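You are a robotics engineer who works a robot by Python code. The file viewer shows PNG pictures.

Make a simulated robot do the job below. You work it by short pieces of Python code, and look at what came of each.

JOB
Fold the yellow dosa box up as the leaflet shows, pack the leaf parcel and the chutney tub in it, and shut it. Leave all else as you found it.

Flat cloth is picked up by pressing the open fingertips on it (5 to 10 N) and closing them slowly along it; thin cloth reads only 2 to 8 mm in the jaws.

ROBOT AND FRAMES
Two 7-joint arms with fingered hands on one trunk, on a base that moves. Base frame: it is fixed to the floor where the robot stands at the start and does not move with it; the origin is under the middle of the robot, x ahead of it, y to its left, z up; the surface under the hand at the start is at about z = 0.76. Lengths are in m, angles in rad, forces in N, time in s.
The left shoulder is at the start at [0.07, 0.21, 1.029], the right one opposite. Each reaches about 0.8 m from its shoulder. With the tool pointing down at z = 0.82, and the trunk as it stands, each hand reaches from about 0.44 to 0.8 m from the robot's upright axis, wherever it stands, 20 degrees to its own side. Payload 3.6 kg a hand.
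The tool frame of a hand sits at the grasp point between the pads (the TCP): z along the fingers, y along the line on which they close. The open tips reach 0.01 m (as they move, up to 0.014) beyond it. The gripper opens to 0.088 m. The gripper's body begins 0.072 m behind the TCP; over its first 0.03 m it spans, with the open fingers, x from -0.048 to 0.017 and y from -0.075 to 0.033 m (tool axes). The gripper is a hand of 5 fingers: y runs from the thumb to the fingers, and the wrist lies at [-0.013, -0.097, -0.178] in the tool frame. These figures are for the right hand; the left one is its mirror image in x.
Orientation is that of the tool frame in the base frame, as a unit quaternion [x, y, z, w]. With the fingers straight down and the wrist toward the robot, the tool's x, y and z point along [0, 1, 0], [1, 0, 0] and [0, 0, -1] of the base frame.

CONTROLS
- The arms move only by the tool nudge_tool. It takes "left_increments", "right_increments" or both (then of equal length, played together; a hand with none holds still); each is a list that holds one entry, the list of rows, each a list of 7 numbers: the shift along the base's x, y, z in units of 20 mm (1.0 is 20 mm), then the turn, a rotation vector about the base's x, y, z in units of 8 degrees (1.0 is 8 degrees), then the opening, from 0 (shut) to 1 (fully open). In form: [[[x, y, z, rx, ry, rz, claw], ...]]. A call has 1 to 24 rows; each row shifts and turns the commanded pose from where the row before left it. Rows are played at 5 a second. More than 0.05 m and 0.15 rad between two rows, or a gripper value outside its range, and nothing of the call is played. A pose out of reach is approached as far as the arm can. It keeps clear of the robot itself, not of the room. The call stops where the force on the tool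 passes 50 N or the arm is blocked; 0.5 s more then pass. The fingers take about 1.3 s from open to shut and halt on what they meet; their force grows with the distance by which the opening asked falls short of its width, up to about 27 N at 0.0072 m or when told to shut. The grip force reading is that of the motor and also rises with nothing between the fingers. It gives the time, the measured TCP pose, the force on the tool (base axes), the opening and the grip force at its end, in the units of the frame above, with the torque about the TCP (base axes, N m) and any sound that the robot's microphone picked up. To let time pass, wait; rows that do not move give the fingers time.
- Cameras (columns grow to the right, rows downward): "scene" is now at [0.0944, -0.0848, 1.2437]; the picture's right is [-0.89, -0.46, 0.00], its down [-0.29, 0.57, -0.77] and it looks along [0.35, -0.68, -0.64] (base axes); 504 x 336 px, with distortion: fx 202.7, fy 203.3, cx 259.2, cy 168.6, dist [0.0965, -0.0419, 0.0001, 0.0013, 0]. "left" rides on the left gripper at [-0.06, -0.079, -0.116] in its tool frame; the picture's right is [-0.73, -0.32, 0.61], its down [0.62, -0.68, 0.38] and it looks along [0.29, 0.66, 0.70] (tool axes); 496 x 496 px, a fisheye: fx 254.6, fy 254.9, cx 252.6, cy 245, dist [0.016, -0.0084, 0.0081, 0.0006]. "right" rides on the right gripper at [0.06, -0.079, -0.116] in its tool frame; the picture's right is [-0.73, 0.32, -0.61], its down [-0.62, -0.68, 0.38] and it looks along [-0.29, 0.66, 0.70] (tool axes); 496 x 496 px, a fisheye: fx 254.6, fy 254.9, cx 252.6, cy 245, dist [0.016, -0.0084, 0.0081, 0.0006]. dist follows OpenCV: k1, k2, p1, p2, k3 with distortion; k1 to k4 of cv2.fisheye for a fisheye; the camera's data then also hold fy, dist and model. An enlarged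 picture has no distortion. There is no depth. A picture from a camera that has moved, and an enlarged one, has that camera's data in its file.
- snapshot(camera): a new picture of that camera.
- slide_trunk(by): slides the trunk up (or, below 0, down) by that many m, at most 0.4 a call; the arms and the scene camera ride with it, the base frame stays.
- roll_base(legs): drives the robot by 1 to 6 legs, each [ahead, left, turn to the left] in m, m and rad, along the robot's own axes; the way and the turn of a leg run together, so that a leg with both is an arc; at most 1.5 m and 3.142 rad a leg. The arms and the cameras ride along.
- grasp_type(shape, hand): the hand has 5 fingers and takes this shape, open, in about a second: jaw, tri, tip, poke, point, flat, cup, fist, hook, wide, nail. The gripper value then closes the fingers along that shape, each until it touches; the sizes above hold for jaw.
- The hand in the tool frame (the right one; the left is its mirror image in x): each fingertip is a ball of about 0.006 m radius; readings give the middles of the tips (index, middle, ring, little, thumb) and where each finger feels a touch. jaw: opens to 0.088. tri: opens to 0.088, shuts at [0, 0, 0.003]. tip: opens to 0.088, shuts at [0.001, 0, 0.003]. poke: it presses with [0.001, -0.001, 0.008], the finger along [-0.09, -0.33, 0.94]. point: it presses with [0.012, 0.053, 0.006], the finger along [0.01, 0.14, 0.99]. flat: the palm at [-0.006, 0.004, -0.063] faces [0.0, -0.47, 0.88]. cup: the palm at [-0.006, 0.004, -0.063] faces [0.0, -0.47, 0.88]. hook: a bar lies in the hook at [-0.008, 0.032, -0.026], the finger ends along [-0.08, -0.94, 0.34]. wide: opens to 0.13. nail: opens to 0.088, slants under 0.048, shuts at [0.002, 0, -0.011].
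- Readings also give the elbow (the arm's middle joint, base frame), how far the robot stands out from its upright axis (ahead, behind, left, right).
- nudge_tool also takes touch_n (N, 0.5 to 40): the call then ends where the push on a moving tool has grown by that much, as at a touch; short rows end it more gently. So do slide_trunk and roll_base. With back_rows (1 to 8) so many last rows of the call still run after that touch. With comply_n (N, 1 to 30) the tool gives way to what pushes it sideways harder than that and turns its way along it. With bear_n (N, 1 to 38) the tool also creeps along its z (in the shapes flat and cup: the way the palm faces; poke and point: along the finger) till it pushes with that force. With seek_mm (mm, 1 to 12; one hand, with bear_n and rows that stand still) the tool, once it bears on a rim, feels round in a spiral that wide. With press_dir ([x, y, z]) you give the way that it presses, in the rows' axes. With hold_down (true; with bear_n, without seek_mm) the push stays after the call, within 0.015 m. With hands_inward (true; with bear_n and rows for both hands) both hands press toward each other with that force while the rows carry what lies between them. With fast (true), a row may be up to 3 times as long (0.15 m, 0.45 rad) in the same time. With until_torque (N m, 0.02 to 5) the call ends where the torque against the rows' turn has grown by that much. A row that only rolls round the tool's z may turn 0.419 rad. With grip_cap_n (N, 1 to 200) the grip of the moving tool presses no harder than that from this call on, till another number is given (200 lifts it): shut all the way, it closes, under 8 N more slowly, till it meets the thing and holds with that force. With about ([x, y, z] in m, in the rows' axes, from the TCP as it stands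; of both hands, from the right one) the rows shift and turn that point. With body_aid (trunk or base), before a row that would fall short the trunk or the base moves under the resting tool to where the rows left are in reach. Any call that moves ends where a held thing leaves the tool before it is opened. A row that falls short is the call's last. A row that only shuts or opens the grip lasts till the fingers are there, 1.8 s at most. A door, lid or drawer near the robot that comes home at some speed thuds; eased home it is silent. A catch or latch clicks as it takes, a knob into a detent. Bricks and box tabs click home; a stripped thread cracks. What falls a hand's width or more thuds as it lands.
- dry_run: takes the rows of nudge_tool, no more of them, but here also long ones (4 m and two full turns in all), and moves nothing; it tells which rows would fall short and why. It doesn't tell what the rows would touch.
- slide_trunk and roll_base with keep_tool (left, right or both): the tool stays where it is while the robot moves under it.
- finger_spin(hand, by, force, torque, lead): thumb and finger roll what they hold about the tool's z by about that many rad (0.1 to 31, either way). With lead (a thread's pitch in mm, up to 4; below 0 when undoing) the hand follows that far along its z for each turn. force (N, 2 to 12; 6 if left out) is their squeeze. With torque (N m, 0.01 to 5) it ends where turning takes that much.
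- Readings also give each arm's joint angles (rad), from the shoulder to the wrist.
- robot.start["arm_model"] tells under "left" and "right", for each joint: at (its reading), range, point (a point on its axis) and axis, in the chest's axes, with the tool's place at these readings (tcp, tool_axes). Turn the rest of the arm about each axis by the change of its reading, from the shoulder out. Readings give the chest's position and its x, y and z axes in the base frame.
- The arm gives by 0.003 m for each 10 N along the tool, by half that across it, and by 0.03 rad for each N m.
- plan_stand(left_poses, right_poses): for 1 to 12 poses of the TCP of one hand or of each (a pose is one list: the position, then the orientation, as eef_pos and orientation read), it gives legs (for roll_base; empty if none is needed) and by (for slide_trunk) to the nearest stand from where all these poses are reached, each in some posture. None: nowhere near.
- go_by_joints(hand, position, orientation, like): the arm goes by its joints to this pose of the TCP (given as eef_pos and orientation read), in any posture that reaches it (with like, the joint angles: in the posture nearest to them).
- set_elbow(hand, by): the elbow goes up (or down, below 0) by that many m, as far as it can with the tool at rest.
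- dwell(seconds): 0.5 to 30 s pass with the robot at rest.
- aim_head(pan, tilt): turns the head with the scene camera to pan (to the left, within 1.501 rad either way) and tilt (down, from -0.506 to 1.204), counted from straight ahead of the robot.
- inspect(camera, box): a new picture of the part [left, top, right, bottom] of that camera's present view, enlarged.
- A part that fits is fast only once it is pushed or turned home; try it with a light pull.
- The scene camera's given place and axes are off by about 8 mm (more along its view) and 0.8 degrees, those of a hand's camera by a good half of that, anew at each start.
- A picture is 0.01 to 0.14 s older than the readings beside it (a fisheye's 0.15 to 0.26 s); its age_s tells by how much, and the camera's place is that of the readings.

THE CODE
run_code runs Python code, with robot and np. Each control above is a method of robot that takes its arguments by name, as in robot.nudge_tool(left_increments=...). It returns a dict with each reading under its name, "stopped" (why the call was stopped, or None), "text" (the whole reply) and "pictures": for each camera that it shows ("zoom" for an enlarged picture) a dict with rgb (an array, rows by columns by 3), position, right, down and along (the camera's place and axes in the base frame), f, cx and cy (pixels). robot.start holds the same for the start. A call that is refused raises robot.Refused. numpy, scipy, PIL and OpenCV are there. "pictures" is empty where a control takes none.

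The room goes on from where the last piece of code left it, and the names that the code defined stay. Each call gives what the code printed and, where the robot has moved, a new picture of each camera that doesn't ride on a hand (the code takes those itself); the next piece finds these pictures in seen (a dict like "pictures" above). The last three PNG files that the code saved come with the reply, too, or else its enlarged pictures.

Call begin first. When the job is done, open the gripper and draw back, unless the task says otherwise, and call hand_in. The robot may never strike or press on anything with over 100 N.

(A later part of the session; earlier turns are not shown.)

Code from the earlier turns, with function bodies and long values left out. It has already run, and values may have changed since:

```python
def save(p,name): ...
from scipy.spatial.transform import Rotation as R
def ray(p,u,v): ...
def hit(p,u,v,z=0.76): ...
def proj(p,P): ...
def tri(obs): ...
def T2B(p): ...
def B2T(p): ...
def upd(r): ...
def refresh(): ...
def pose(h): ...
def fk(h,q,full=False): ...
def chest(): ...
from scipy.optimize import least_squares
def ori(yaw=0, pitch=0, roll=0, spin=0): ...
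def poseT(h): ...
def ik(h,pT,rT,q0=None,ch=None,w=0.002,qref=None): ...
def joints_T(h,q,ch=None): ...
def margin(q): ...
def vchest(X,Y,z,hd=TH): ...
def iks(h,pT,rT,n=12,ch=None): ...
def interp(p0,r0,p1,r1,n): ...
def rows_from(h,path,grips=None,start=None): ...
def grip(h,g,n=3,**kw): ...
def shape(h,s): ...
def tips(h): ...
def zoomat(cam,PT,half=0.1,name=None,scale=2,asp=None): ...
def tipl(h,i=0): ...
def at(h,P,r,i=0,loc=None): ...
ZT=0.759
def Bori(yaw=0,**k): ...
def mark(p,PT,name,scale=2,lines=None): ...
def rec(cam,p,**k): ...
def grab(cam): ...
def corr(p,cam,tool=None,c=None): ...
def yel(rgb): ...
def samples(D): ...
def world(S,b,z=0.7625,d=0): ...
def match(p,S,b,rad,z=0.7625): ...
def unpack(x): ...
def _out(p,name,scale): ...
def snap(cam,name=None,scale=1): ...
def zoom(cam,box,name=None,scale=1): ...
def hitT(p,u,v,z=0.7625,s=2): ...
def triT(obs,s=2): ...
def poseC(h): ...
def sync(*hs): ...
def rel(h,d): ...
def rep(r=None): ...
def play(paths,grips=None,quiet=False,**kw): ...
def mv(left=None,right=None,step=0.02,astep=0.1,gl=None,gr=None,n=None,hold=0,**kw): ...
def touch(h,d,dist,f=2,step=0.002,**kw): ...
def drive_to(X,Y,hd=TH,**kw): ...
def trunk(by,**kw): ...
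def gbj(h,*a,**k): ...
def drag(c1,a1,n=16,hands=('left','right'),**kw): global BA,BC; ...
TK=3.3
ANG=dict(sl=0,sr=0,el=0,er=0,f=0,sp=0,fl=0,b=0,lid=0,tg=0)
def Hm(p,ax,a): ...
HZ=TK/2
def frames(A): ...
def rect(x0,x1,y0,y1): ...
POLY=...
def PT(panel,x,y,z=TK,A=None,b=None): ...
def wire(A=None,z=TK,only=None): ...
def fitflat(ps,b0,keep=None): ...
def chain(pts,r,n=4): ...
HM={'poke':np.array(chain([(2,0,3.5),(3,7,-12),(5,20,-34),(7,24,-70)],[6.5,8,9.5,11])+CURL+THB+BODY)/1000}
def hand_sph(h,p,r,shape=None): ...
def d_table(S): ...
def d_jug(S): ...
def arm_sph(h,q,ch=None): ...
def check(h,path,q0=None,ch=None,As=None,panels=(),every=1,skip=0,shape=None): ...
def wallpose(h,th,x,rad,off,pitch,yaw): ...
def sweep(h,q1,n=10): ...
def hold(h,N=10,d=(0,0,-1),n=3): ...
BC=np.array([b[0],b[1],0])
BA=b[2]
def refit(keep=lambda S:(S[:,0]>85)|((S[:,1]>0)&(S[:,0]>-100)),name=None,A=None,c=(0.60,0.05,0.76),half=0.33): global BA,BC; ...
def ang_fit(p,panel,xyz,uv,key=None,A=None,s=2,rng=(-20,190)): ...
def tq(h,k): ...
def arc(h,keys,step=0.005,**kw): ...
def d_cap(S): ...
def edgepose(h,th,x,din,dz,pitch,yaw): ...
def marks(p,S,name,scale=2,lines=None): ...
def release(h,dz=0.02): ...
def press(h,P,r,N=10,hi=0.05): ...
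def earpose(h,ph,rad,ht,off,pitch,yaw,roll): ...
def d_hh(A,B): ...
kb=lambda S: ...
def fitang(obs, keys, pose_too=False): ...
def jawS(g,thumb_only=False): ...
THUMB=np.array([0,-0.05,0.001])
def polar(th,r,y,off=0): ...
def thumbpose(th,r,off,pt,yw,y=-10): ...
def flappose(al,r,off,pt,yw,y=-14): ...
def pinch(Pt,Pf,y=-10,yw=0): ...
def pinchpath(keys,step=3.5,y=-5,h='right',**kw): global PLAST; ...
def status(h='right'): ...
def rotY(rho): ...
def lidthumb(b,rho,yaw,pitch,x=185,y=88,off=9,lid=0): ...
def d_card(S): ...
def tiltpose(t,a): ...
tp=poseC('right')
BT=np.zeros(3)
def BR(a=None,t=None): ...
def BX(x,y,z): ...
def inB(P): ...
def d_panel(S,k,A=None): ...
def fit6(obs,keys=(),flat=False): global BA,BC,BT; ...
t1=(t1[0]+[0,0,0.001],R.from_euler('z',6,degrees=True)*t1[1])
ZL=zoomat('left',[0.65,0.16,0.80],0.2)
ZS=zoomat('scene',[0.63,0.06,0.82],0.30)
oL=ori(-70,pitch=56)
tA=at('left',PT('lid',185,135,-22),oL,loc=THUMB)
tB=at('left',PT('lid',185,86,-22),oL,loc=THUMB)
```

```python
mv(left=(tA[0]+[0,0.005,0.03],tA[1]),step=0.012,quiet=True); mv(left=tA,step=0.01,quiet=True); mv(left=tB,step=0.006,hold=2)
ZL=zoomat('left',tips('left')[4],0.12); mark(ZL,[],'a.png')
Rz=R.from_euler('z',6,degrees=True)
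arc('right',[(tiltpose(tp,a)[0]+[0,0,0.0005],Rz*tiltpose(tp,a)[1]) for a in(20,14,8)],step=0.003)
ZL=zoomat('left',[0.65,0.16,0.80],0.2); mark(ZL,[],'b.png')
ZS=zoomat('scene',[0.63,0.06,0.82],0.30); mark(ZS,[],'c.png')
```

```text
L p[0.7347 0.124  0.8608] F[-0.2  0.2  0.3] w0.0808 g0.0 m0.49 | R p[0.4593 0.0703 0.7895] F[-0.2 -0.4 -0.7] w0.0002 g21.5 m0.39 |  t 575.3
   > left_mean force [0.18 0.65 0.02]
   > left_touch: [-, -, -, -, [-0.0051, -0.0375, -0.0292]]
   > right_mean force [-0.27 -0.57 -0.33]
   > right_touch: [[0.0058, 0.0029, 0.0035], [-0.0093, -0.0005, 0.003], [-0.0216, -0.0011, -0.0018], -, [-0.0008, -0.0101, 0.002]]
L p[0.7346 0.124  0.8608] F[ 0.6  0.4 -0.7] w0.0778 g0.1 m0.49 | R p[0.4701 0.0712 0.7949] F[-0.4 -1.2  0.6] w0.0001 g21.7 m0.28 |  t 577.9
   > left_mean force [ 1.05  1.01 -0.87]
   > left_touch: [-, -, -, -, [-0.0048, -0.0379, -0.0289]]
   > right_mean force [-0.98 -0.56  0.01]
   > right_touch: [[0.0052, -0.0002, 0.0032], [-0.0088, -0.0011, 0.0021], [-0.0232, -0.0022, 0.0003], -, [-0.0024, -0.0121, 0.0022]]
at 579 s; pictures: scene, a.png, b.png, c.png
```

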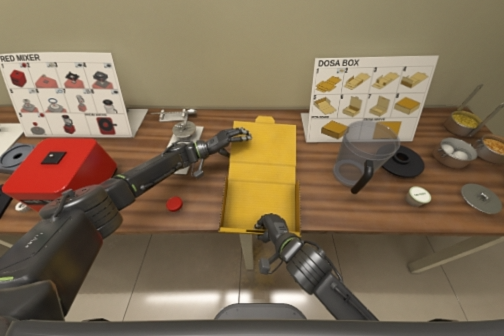

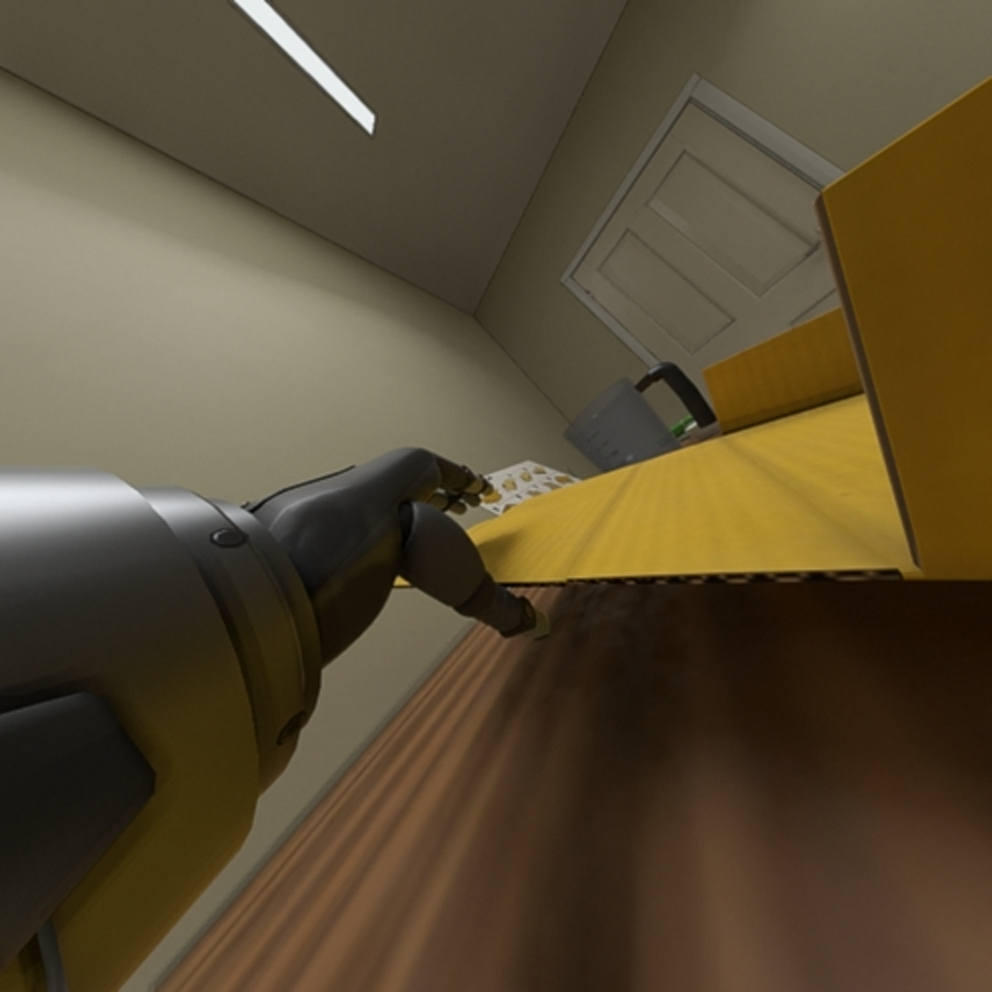

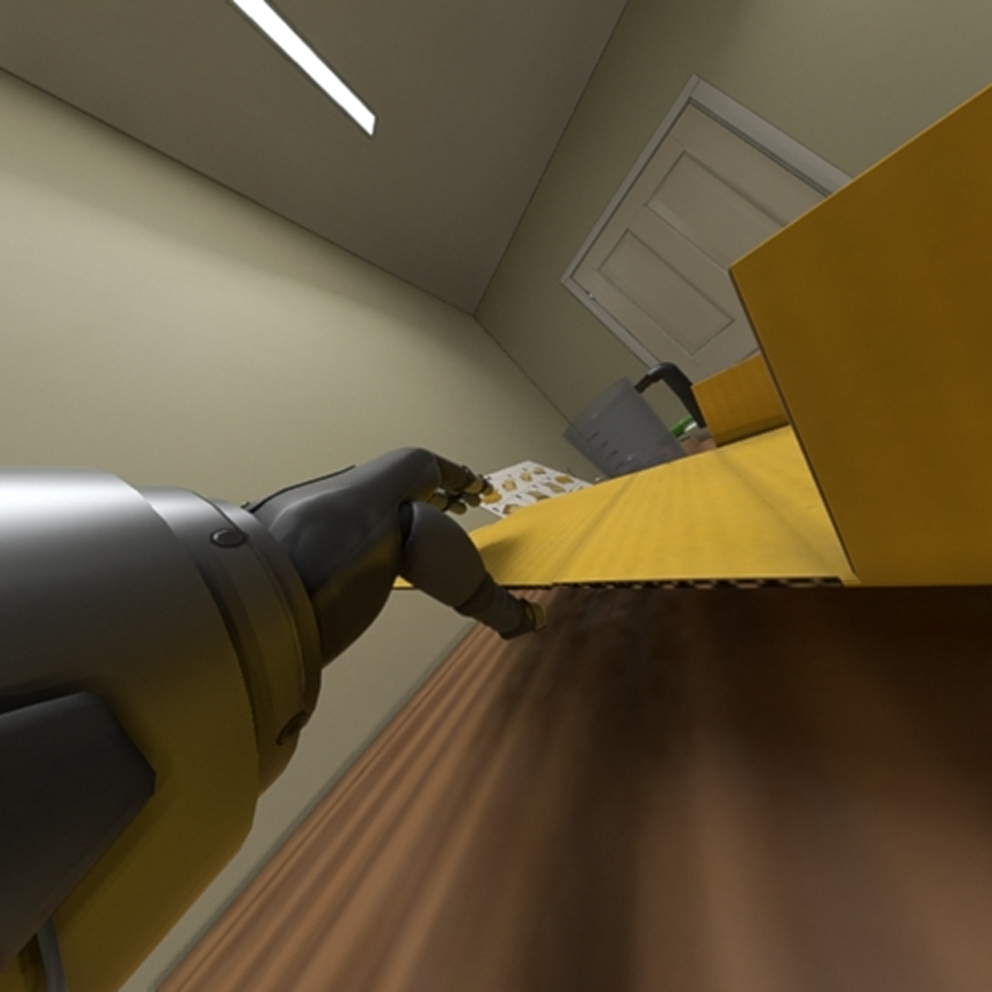

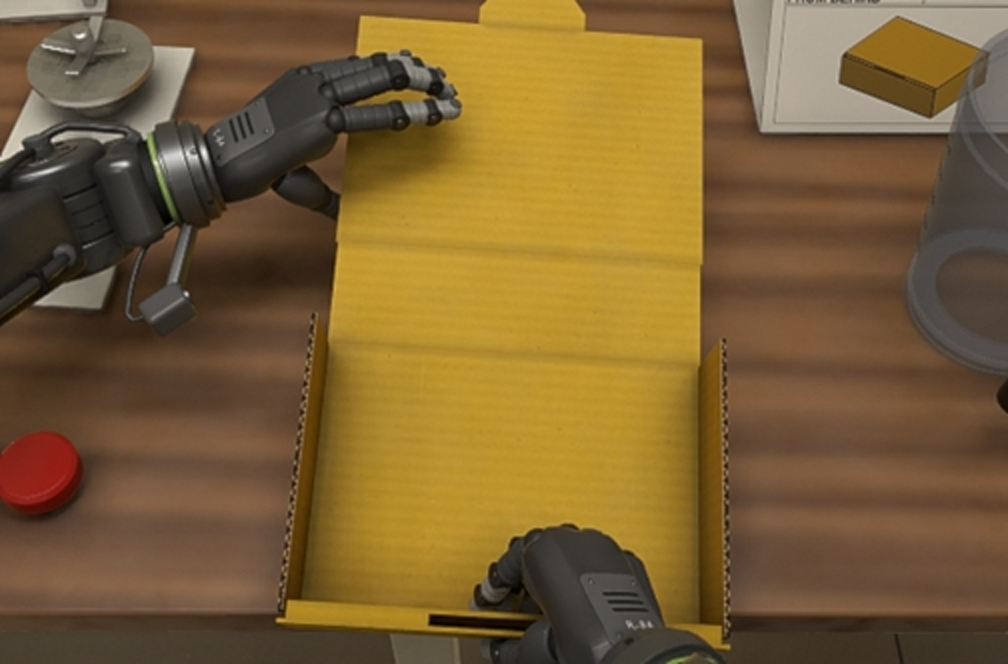

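```python
fit6([(ZS,'lid',(301.7,112.8,TK),(360,16)),(ZS,'lid',(301.7,-112.8,TK),(702,39)),(ZS,'lid',(143,112.8,TK),(335,241)),(ZS,'lid',(143,-112.8,TK),(702,265)),(ZS,'sl',(78,173.7,HZ),(314,314)),(ZS,'sr',(78,-173.7,HZ),(723,339)),(ZS,'f',(-143,113,0),(276,621)),
 (ZL,'lid',(143,112.8,TK),(552,582)),(ZL,'sl',(78,173.7,0),(733,267)),(ZL,'sr',(78,-173.7,TK),(690,386))],('b','lid'))
tC=at('left',PT('lid',182,80,-14),ori(-76,pitch=68),loc=THUMB)
print(tips('left')[4],PT('lid',182,80,-14),int(d_card(hand_sph('left',*tC)).min()*1000),int(d_cap(hand_sph('left',*tC)).min()*1000)); check('left',[tC],panels=('lid','b','sl'))
mv(left=tC,step=0.004,astep=0.04,hold=2)
print(inB(poseT('right')[0]),np.round([inB(t) for t in tips('right')]).tolist())
```

```text
box [0.5463 0.0592] yaw -3.2 z 26.2 tilt,roll [17.7  2.8] {'b': 1.0, 'lid': 0.0} err [0.7 0.7 1.6 0.6 1.2 0.8 3.3 0.9 1.  1.1]
[0.726  0.1478 0.8224] [0.7267 0.1297 0.8327] 7 64
0 [0.731 0.112 0.879] e0,0.00 m0.12 tab38(63) jug283 lid:-8(5) b:22(6) sl:55(68) [ 0.9  0.3 -1.2  0.6 -0.   1.3  1. ]
L p[0.7312 0.1134 0.8795] F[-0.1  0.7 -0.8] w0.0801 g0.1 m0.10 | R p[0.4704 0.071  0.7947] F[-0.6 -1.7  0.5] w0.0001 g22.3 m0.28 |  t 582.9
   > left_mean force [ 0.04  1.19 -1.2 ]
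   > left_touch: [-, -, -, -, [-0.006, -0.0357, -0.0272]]
   > right_mean force [-0.35 -0.73  0.47]
   > right_touch: [[0.005, 0.0017, 0.0048], [-0.01, -0.0001, 0.0047], [-0.0233, -0.0025, -0.0003], -, [-0.0005, -0.011, 0.0019]]
[-69.9847   9.0775  31.8553] [[-67.0, 16.0, 30.0], [-66.0, 3.0, 24.0], [-67.0, -11.0, 22.0], [-65.0, -27.0, 25.0], [-85.0, 9.0, 30.0]]
at 583 s; pictures: scene
```

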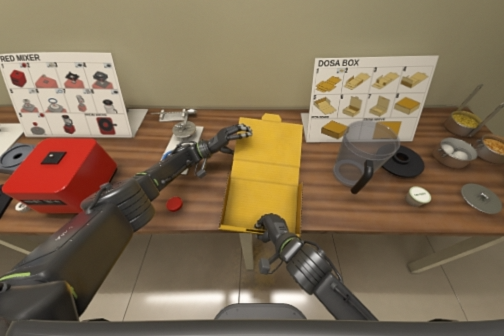

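```python
p0,r0=poseC('right'); th0=p0+r0.apply([0,-0.0135,0.002])
r1=ori(-2,pitch=14,roll=16)
path=[];gs=[]
for k in range(1,13):
    s=k/12; g=0.12+0.88*s; r=R.from_rotvec((r1*r0.inv()).as_rotvec()*s)*r0
    path.append((th0+np.array([-0.002,0,-0.002])*s-r.apply([0,-0.006-0.044*g,0.002]),r)); gs.append(g)
check('right',[path[5],path[-1],(path[-1][0]+[0,0,-0.025],ori(-2,pitch=0,roll=14))])
r=grip('right',0.12,n=2,grip_cap_n=200)
play({'right':path+[path[-1]]*2},{'right':gs+[1,1]})
print(tips('right'))
ZS=zoomat('scene',[0.63,0.06,0.82],0.30); mark(ZS,[],'c.png')
ZL=zoomat('right',[0.50,0.08,0.78],0.12); mark(ZL,[],'b.png')
```

```text
0 [0.485 0.07  0.798] e0,0.00 m0.30 tab36(30) jug216  [-0.2  0.2 -0.7  2.2 -0.4 -1.   0.9]
1 [0.502 0.066 0.802] e0,0.00 m0.28 tab36(0) jug209  [-0.2  0.1 -0.7  2.2 -0.5 -1.1  0.9]
2 [0.502 0.066 0.777] e0,0.00 m0.08 tab6(30) jug209  [-0.1  0.1 -0.7  2.1 -0.2 -1.3  0.8]
L p[0.7305 0.1136 0.8775] F[ 0.3 -0.4 -0.7] w0.0878 g0.1 m0.11 | R p[0.5037 0.066  0.8028] F[ 0.1 -0.6  0.1] w0.0825 g0.1 m0.25 |  t 589.6
   > left_mean force [-0.04 -0.06  0.14]
   > right_mean force [0.38 0.09 0.14]
[[0.5516 0.0671 0.812 ]
 [0.5523 0.0525 0.8082]
 [0.551  0.0377 0.8075]
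 [0.5433 0.0241 0.8176]
 [0.4554 0.0715 0.7896]]
at 590 s; pictures: scene, c.png, b.png
```

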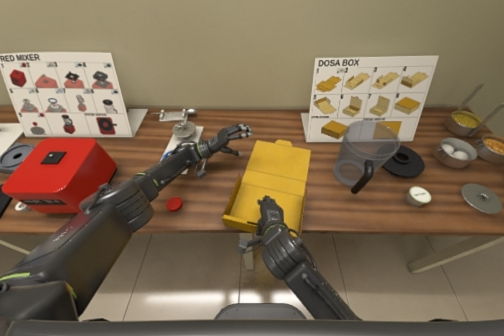

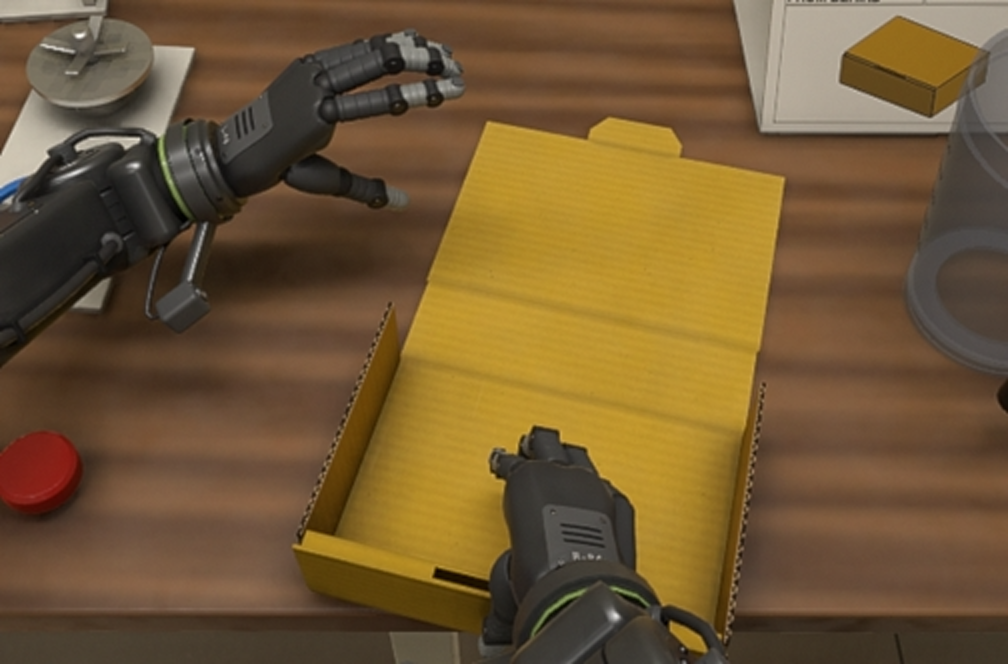

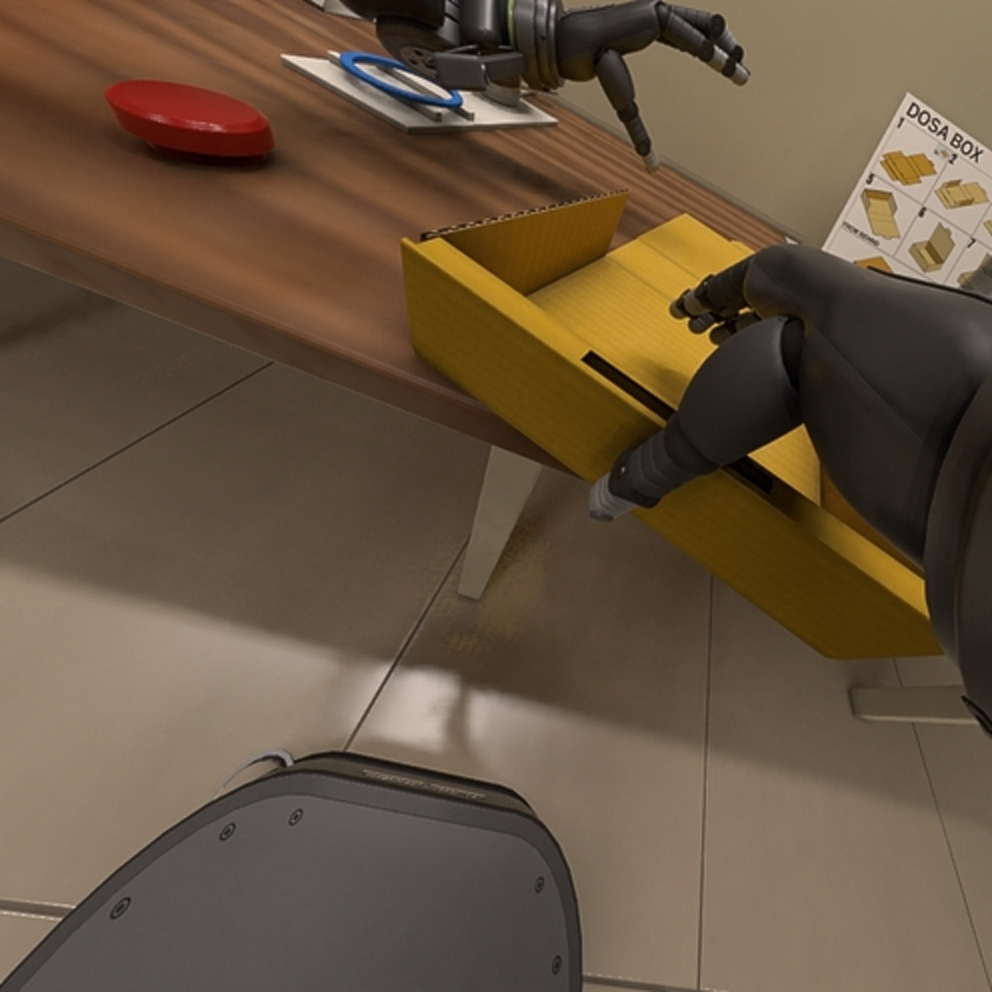

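```python
mv(left=([0.70,0.20,0.91],ori(-72,pitch=56)),step=0.012,quiet=True)
ANG.update(b=0,lid=0); BT=np.zeros(3)
fit6([(ZS,'lid',(301.7,112.8,TK),(487,122)),(ZS,'lid',(301.7,-112.8,TK),(785,177)),(ZS,'lid',(143,112.8,TK),(426,280)),(ZS,'lid',(143,-112.8,TK),(759,350)),(ZS,'sl',(78,173.7,HZ),(390,303)),(ZS,'sr',(78,-173.7,HZ),(764,383)),(ZS,'f',(-143,113,0),(292,548))],('b','lid'),flat=True)
tp=(PT('floor',-77,8,38),Bori(0,pitch=6,roll=28))
check('right',[tp]); print(inB(poseT('right')[0]))
```

```text
box [0.5462 0.0405] yaw -14.7 z 0.0 tilt,roll [0. 0.] {'b': 1.5, 'lid': -2.2} err [0.6 0.9 0.2 0.4 3.1 2.4 1.6]
0 [0.474 0.068 0.797] e0,0.00 m0.29 tab25(30) jug209  [-0.3  0.1 -0.7  2.2 -0.5 -1.1  1.2]
[-47.6967  13.834   43.4   ]
at 592 s; pictures: scene
```

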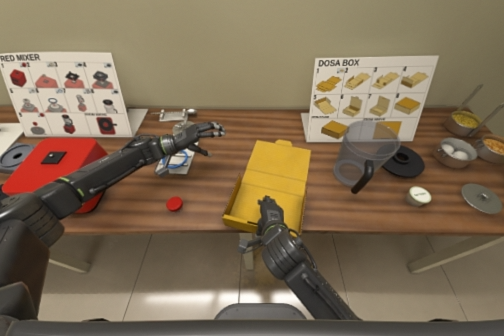

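```python
p0,r0=poseC('right'); path=interp(p0,r0,tp[0],tp[1],12); gs=list(np.linspace(1,0.45,13)[1:])
play({'right':path},{'right':gs},quiet=True)
r=grip('right',0,n=4,grip_cap_n=22); status()
tp2=(np.array([0.4742,0.0706,0.797]),R.from_euler('z',7,degrees=True)*ori(0,pitch=6,roll=28))
arc('right',[tp2],step=0.002)
arc('right',[(tiltpose(tp2,a)[0]+[0,0,0.001],tiltpose(tp2,a)[1]) for a in(5,10,15,20,26)],step=0.003)
ZL=zoomat('left',[0.65,0.16,0.80],0.2); mark(ZL,[],'a.png')
ZS=zoomat('scene',[0.63,0.06,0.82],0.30); mark(ZS,[],'b.png')
```

```text
[[-69.0, 10.4, 36.7], [-68.7, 1.3, 33.5], [-70.7, -12.5, 27.7], [-72.5, -29.4, 31.3], [-86.6, 10.1, 36.3]] 0.0043
L p[0.7011 0.2024 0.9085] F[-0.3  0.1  0.2] w0.0878 g0.1 m0.45 | R p[0.4747 0.0691 0.7952] F[ 1.1 -0.1  1.6] w0.0034 g22.2 m0.27 |  t 599.6
   > left_mean force [ 0.01 -0.16  0.17]
   > right_mean force [0.01 0.37 0.38]
   > right_touch: [[0.0054, 0.006, 0.0042], [-0.0076, 0.0035, 0.0036], [-0.0213, 0.0003, -0.0009], -, [0.0015, -0.0078, 0.0016]]
L p[0.6997 0.2018 0.9081] F[-0.1  0.5  0.9] w0.0878 g0.0 m0.45 | R p[0.4597 0.0681 0.7901] F[-0.7  1.6  4.4] w0.0036 g21.9 m0.37 |  t 602.0
   > left_mean force [ 0.46 -0.41 -0.28]
   > right_mean force [-0.67  0.44  4.1 ]
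   > right_touch: [[0.0055, 0.0065, 0.0041], [-0.0077, 0.0044, 0.0026], [-0.0218, 0.0003, -0.0012], [-0.0354, 0.0005, -0.0106], [-0.0003, -0.0074, 0.0023]]
at 602 s; pictures: scene, a.png, b.png
```

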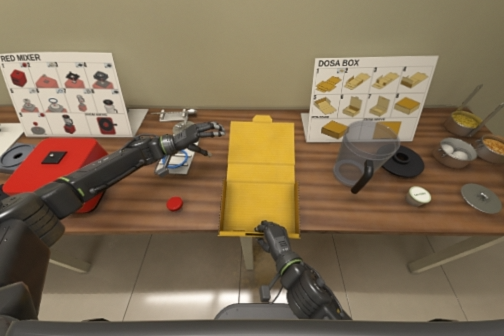

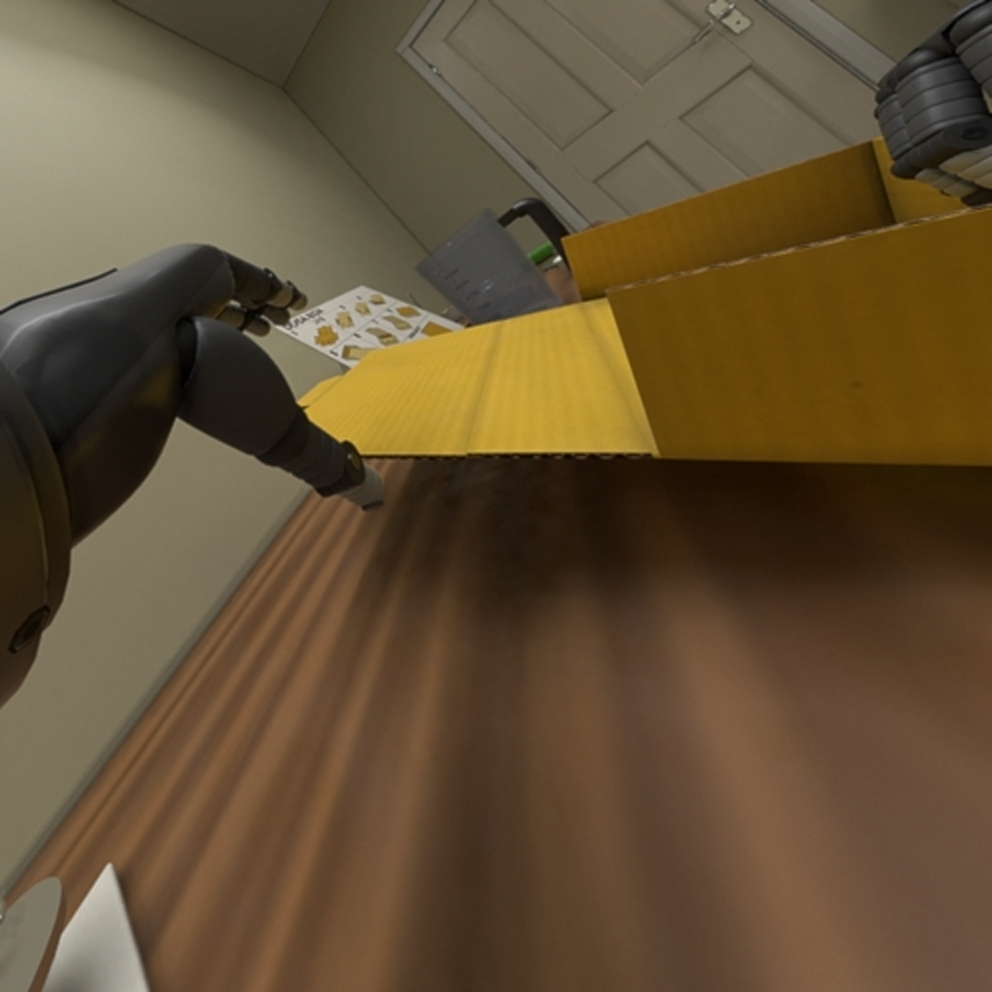

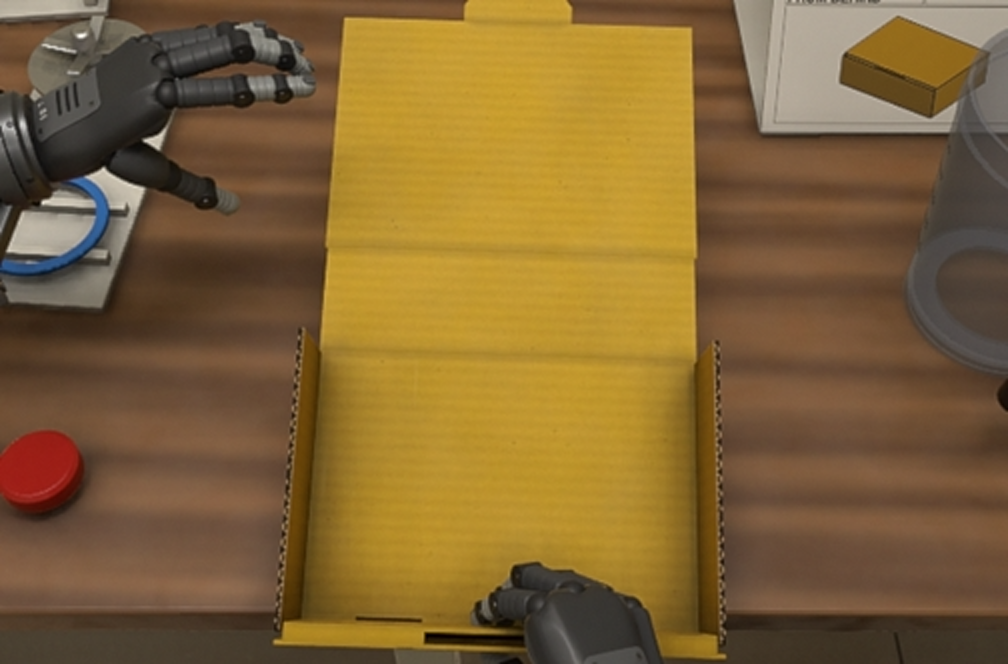

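```python
BT=np.array([0.023,0.35,0]); BA=0; BC=np.array([0.541,0.064,0])
fit6([(ZS,'lid',(301.7,112.8,TK),(344,18)),(ZS,'lid',(301.7,-112.8,TK),(691,28)),(ZS,'lid',(143,112.8,TK),(325,247)),(ZS,'lid',(143,-112.8,TK),(697,258)),(ZS,'sl',(78,173.7,HZ),(301,328)),(ZS,'sr',(78,-173.7,HZ),(716,341)),(ZS,'f',(-143,113,0),(274,641)),
 (ZL,'lid',(143,112.8,TK),(470,454)),(ZL,'sl',(78,173.7,0),(606,290)),(ZL,'sr',(78,-173.7,TK),(561,239))],('b','lid'))
oL=rotY(12)*ori(-76,pitch=60)
tG=(PT('lid',180,98,HZ),oL); tA=(PT('lid',180,140,HZ+4),oL)
HM['jaw5']=jawS(0.55)
for t in(tA,tG):
    S=hand_sph('left',*t,'jaw5'); print(t[0],int(d_card(S).min()*1000),int(d_cap(S).min()*1000))
check('left',[tA,tG],panels=('lid','b','sl'),shape='jaw5')
```

```text
box [0.5434 0.0613] yaw -1.8 z 25.5 tilt,roll [21.1  0.5] {'b': -3.0, 'lid': 2.6} err [0.7 0.6 3.4 2.4 2.4 1.3 2.  4.2 0.7 1.4]
[0.7143 0.1961 0.8524] 5 18
[0.7146 0.1541 0.8483] 1 29
0 [0.714 0.196 0.852] e3,0.01 m0.02 tab34(68) jug369 lid:21(21) b:44(12) sl:98(0) [ 0.9  0.5 -1.3  0.6 -0.   1.4  0.8]
1 [0.715 0.154 0.848] e0,0.00 m0.08 tab30(68) jug327 lid:14(30) b:28(2) sl:82(7) [ 0.9  0.4 -1.3  0.6 -0.   1.3  0.8]
at 602 s; pictures: none, as the robot has not moved
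```

```python
oL=rotY(6)*ori(-74,pitch=52)
tG=(PT('lid',182,98,HZ+2),oL); tA=(PT('lid',182,135,HZ+8),oL)
for t in(tA,tG):
    S=hand_sph('left',*t,'jaw5'); print(t[0],int(d_card(S).min()*1000),int(d_cap(S).min()*1000))
check('left',[tA,tG],panels=('lid','b','sl'),shape='jaw5')
mv(left=(tA[0]+[0,0.01,0.03],oL),gl=0.6,step=0.01,quiet=True); mv(left=tA,step=0.008,quiet=True); mv(left=tG,step=0.006,hold=1)
r=grip('left',0,n=5,grip_cap_n=8); rep(r); status('left')
ZL=zoomat('left',poseT('left')[0],0.08); mark(ZL,[],'a.png')
ZS=zoomat('scene',[0.63,0.06,0.82],0.30); mark(ZS,[],'b.png')
```

```text
[0.7146 0.191  0.8568] 52 47
[0.7158 0.1541 0.8508] 46 51
0 [0.715 0.191 0.857] e0,0.00 m0.32 tab66(0) jug361 lid:18(21) b:44(0) sl:95(0) [ 0.9  0.6 -1.3  0.9 -0.1  1.1  1. ]
1 [0.716 0.154 0.851] e0,0.00 m0.39 tab60(0) jug324 lid:10(30) b:24(2) sl:81(6) [ 0.9  0.6 -1.3  0.9 -0.1  1.   1. ]
L p[0.7152 0.155  0.8506] F[-0.7 -0.1 -0.1] w0.0526 g0.0 m0.40 | R p[0.4595 0.0679 0.7897] F[-1.2  1.4  3.9] w0.0033 g21.6 m0.37 |  t 606.9
   > right_touch: [[0.0064, 0.0048, 0.0041], [-0.0087, 0.0038, 0.003], [-0.0218, 0.0007, -0.0014], -, [0.0001, -0.0077, 0.0015]]
L p[0.7149 0.1549 0.8506] F[-1.   0.9 -0.6] w0.0096 g7.9 m0.39 | R p[0.4577 0.0685 0.7896] F[-0.7  0.7  3.6] w0.0037 g21.6 m0.37 |  t 609.7
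   > left_mean force [-0.07  0.09  0.08]
   > left_touch: [[-0.0035, 0.0027, 0.0048], [0.0132, 0.0083, 0.0103], [0.0256, 0.006, 0.0054], -, [-0.0008, -0.015, -0.0109]]
   > right_mean force [-1.7   1.09  3.68]
   > right_touch: [[0.0064, 0.0055, 0.0028], [-0.009, 0.0033, 0.0035], [-0.022, 0.001, -0.0013], -, [-0.0002, -0.0066, 0.0014]]
[[178.8, 92.7, 2.7], [194.4, 93.7, 2.9], [204.9, 100.8, -0.5], [214.7, 114.3, 1.2], [176.1, 104.6, -10.5]] 0.0096
at 610 s; pictures: scene, a.png, b.png
```

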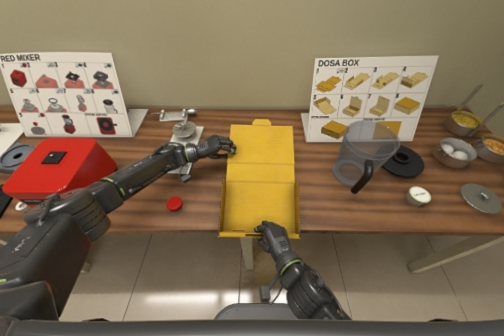

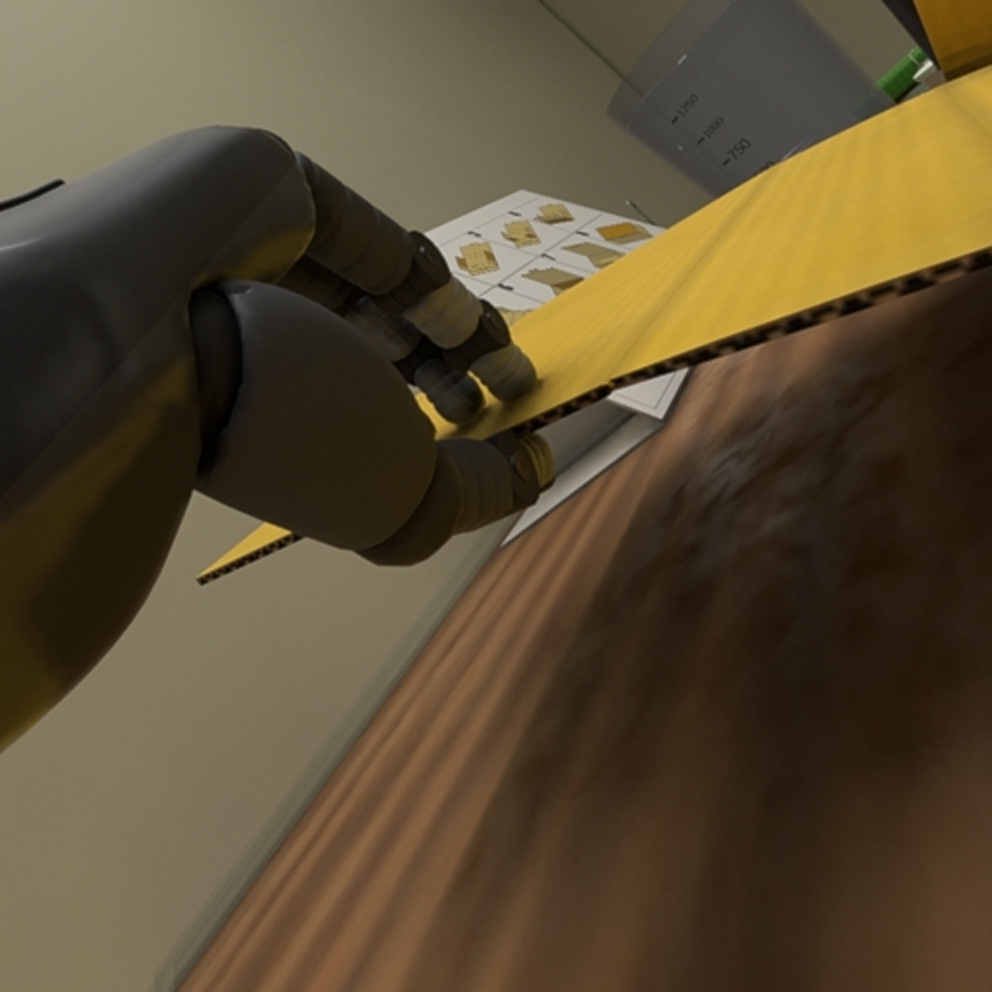

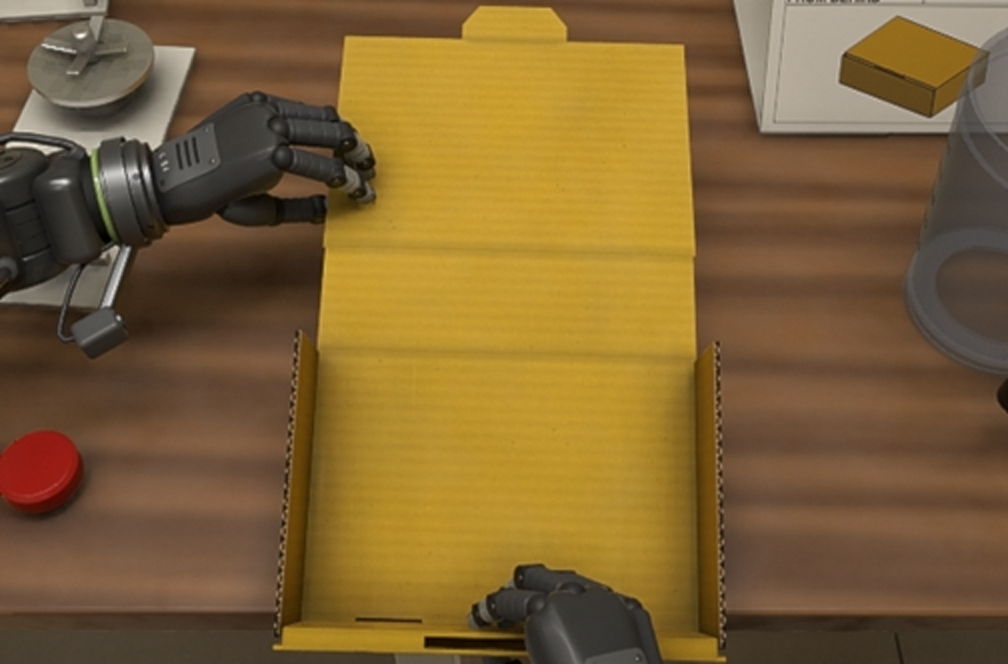

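```python
pL,oL=poseC('left'); piv=np.array([0.486,0,ZT])
C1=PT('floor',79.5,98,HZ); Rt=lambda a:R.from_euler('y',-a,degrees=True)
C0=piv+Rt(-21.1).apply(C1-piv); C0[2]=ZT+0.0017; print(C0,C1,np.linalg.norm((pL-C1)[[0,2]]),np.degrees(np.arctan2(*(pL-C1)[[2,0]])))
def lpose(a,beta,rho,yaw,pitch,rad):
    C=piv+Rt(a).apply(C0-piv); b=np.radians(beta); P=C+rad*np.array([np.cos(b),0,np.sin(b)]); P[1]=pL[1]-0.004
    return (P,Rt(rho)*ori(yaw,pitch=pitch))
K=[(16,32,12,-75,52,0.1025),(10,45,20,-77,53,0.102),(5,56,28,-80,55,0.101),(0,68,38,-84,57,0.100),(0,80,48,-90,59,0.100),(0,92,58,-96,60,0.100)]
HM['jaw0']=jawS(0.05)
pathL=[lpose(*k) for k in K]
print([int(d_card(hand_sph('left',*t,'jaw0')).min()*1000) for t in pathL],[int(d_cap(hand_sph('left',*t,'jaw0')).min()*1000) for t in pathL])
check('left',pathL,shape='jaw0')
```

```text
[0.631  0.157  0.7607] [0.6197 0.157  0.8155] 0.10239501798901891 20.216464556429024
[46, 41, 32, 25, 39, 45] [46, 34, 21, 10, 12, 16]
0 [0.712 0.15  0.855] e0,0.00 m0.38 tab58(68) jug333  [ 0.9  0.6 -1.2  0.9 -0.2  1.   0.9]
1 [0.701 0.15  0.858] e0,0.00 m0.33 tab46(68) jug333  [ 0.8  0.6 -1.2  1.  -0.2  1.1  0.7]
2 [0.687 0.15  0.857] e0,0.00 m0.23 tab31(68) jug334  [ 0.8  0.6 -1.2  0.9 -0.2  1.2  0.6]
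3 [0.668 0.15  0.853] e0,0.00 m0.13 tab17(68) jug335  [ 0.8  0.6 -1.2  0.9 -0.2  1.3  0.4]
4 [0.648 0.15  0.859] e0,0.00 m0.09 tab21(68) jug335  [ 0.8  0.6 -1.2  1.  -0.3  1.3  0.3]
5 [0.628 0.15  0.861] e0,0.00 m0.12 tab30(68) jug332  [ 0.8  0.7 -1.2  1.2 -0.4  1.3  0.2]
at 610 s; pictures: none, as the robot has not moved
```

```python
K=[(21.1,20.3,6,-74,52,0.1024),(16,32,12,-75,52,0.102),(10,45,19,-77,52,0.101),(3,58,26,-80,52,0.100)]
pl=[];pr=[]
for k0,k1 in zip(K[:-1],K[1:]):
    for s in np.linspace(0,1,7)[1:]:
        k=np.array(k0)*(1-s)+np.array(k1)*s; t=lpose(*k); t=(t[0]+[0,0.004*(k[0]/21.1),0],t[1]); pl.append(t)
        t=tiltpose(tp2,k[0]*26/21.1-3*(1-k[0]/21.1)); pr.append((t[0]+[0,0,0.001],t[1]))
play({'left':pl+pl[-1:]*2,'right':pr+pr[-1:]*2})
ZL=zoomat('left',poseT('left')[0]+[-0.04,0,-0.03],0.12); mark(ZL,[],'a.png')
ZS=zoomat('scene',[0.63,0.06,0.85],0.30); mark(ZS,[],'b.png')
```

```text
L p[0.6853 0.1515 0.8554] F[8.6 5.2 2. ] w0.0086 g8.7 m0.32 | R p[0.4732 0.068  0.7972] F[-7.7 -5.4  1.8] w0.0033 g21.7 m0.26 |  t 614.2
   > left_mean force [8.46 4.47 1.49]
   > left_touch: [[-0.0029, -0.001, 0.0051], [0.013, 0.0045, 0.0092], [0.0267, 0.0067, 0.0062], -, [0.0008, -0.0168, -0.0098]]
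   > right_mean force [-8.39 -5.69  0.45]
   > right_touch: [[0.0066, 0.0011, 0.0035], [-0.0082, 0.0, 0.0027], [-0.0222, -0.0022, -0.001], -, [0.0003, -0.0116, 0.0031]]
at 614 s; pictures: scene, a.png, b.png
```

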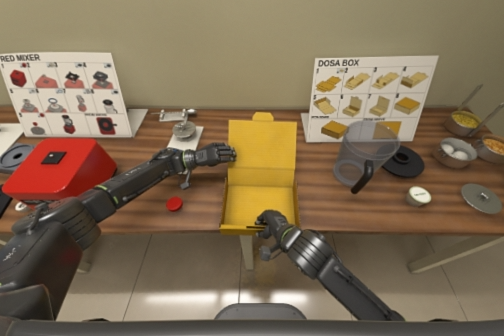

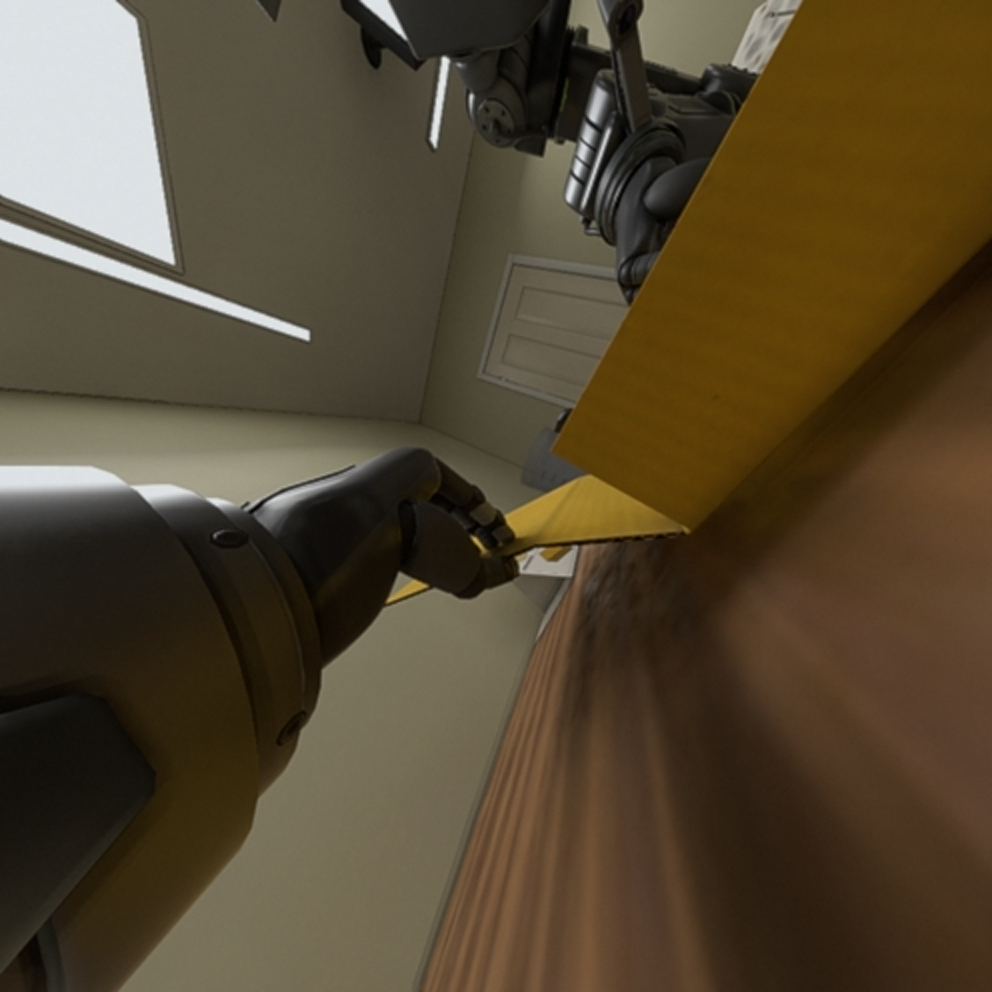

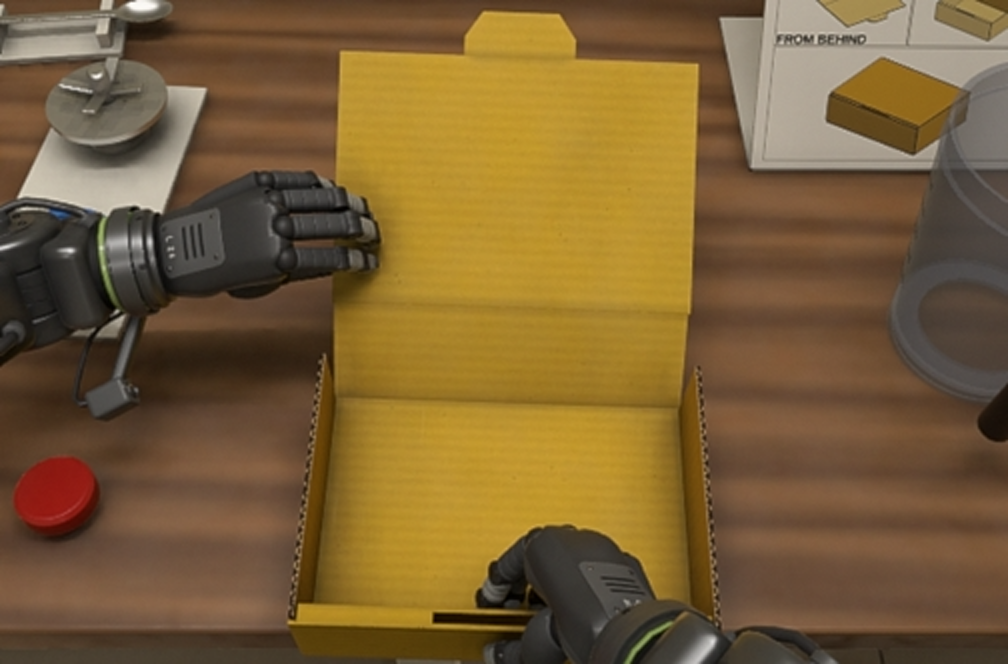

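```python
ANG.update(b=50,lid=-10); BT=np.array([0.005,0.05,0])
fit6([(ZS,'lid',(301.7,112.8,TK),(340,51)),(ZS,'lid',(301.7,-112.8,TK),(699,64)),(ZS,'lid',(143,-112.8,TK),(691,314)),(ZS,'b',(81,111,TK),(337,397)),(ZS,'b',(81,-111,TK),(679,407)),(ZS,'sl',(78,173.7,HZ),(324,355)),(ZS,'sr',(78,-173.7,HZ),(698,368)),(ZS,'f',(-143,113,0),(289,622)),
 (ZL,'lid',(301.7,112.8,HZ),(384,605)),(ZL,'sl',(78,173.7,0),(553,452)),(ZL,'sl',(78,112,0),(691,532))],('b','lid'))
print(inB(poseT('right')[0]))
```

```text
box [0.5458 0.0597] yaw -1.1 z 11.7 tilt,roll [5.6 2. ] {'b': 47.2, 'lid': -15.6} err [1.4 0.7 1.7 1.7 2.2 2.3 1.9 4.1 4.4 4.2 1.1]
[-69.8422   8.0147  33.2233]
at 614 s; pictures: none, as the robot has not moved
```

```python
mv(left=rel('left',[0.004,0.002,0]),n=2,hold=2)
p0,r0=poseC('right'); th0=p0+r0.apply([0,-0.0135,0.002])
r1=ori(-1,pitch=8,roll=12)
path=[];gs=[]
for k in range(1,11):
    s=k/10; g=0.12+0.88*s; r=R.from_rotvec((r1*r0.inv()).as_rotvec()*s)*r0
    path.append((th0+np.array([-0.003,0,0.003])*s-r.apply([0,-0.006-0.044*g,0.002]),r)); gs.append(g)
r=grip('right',0.12,n=2,grip_cap_n=200)
play({'right':path+[path[-1]]*2},{'right':gs+[1,1]})
print(tips('right'))
ZS=zoomat('scene',[0.63,0.06,0.85],0.30); mark(ZS,[],'b.png')
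ZL=zoomat('left',poseT('left')[0]+[-0.06,0,-0.04],0.14); mark(ZL,[],'a.png')
```

```text
L p[0.6882 0.1535 0.8555] F[5.9 2.8 1. ] w0.0086 g8.1 m0.31 | R p[0.4734 0.0684 0.7972] F[-6.7 -4.   0.4] w0.0031 g22.1 m0.27 |  t 615.1
   > left_mean force [6.02 3.68 0.32]
   > left_touch: [[-0.0045, -0.0004, 0.0046], [0.0126, 0.006, 0.0088], [0.0268, 0.0074, 0.006], -, [0.0004, -0.0158, -0.0108]]
   > right_mean force [-6.61 -4.08  0.35]
   > right_touch: [[0.0076, 0.0013, 0.0023], [-0.0088, 0.0, 0.0025], [-0.0215, -0.003, -0.0007], -, [0.0003, -0.0117, 0.003]]
L p[0.6876 0.1533 0.8554] F[ 3.4  1.8 -1.1] w0.0078 g8.3 m0.31 | R p[0.5069 0.0647 0.8067] F[-4.7 -0.7  1.9] w0.0801 g0.1 m0.05 |  t 619.7
   > left_mean force [ 3.9   2.25 -1.04]
   > left_touch: [[-0.0031, -0.0017, 0.0046], [0.0131, 0.005, 0.0097], [0.0257, 0.0057, 0.0051], -, [-0.0011, -0.0146, -0.0116]]
   > right_mean force [-4.06 -1.61  1.93]
   > right_touch: [-, -, -, -, [0.0011, -0.0352, -0.0359]]
[[0.5557 0.0677 0.8125]
 [0.5563 0.0547 0.8091]
 [0.5568 0.0401 0.8098]
 [0.549  0.0257 0.8206]
 [0.4579 0.0685 0.7986]]
at 620 s; pictures: scene, b.png, a.png
```

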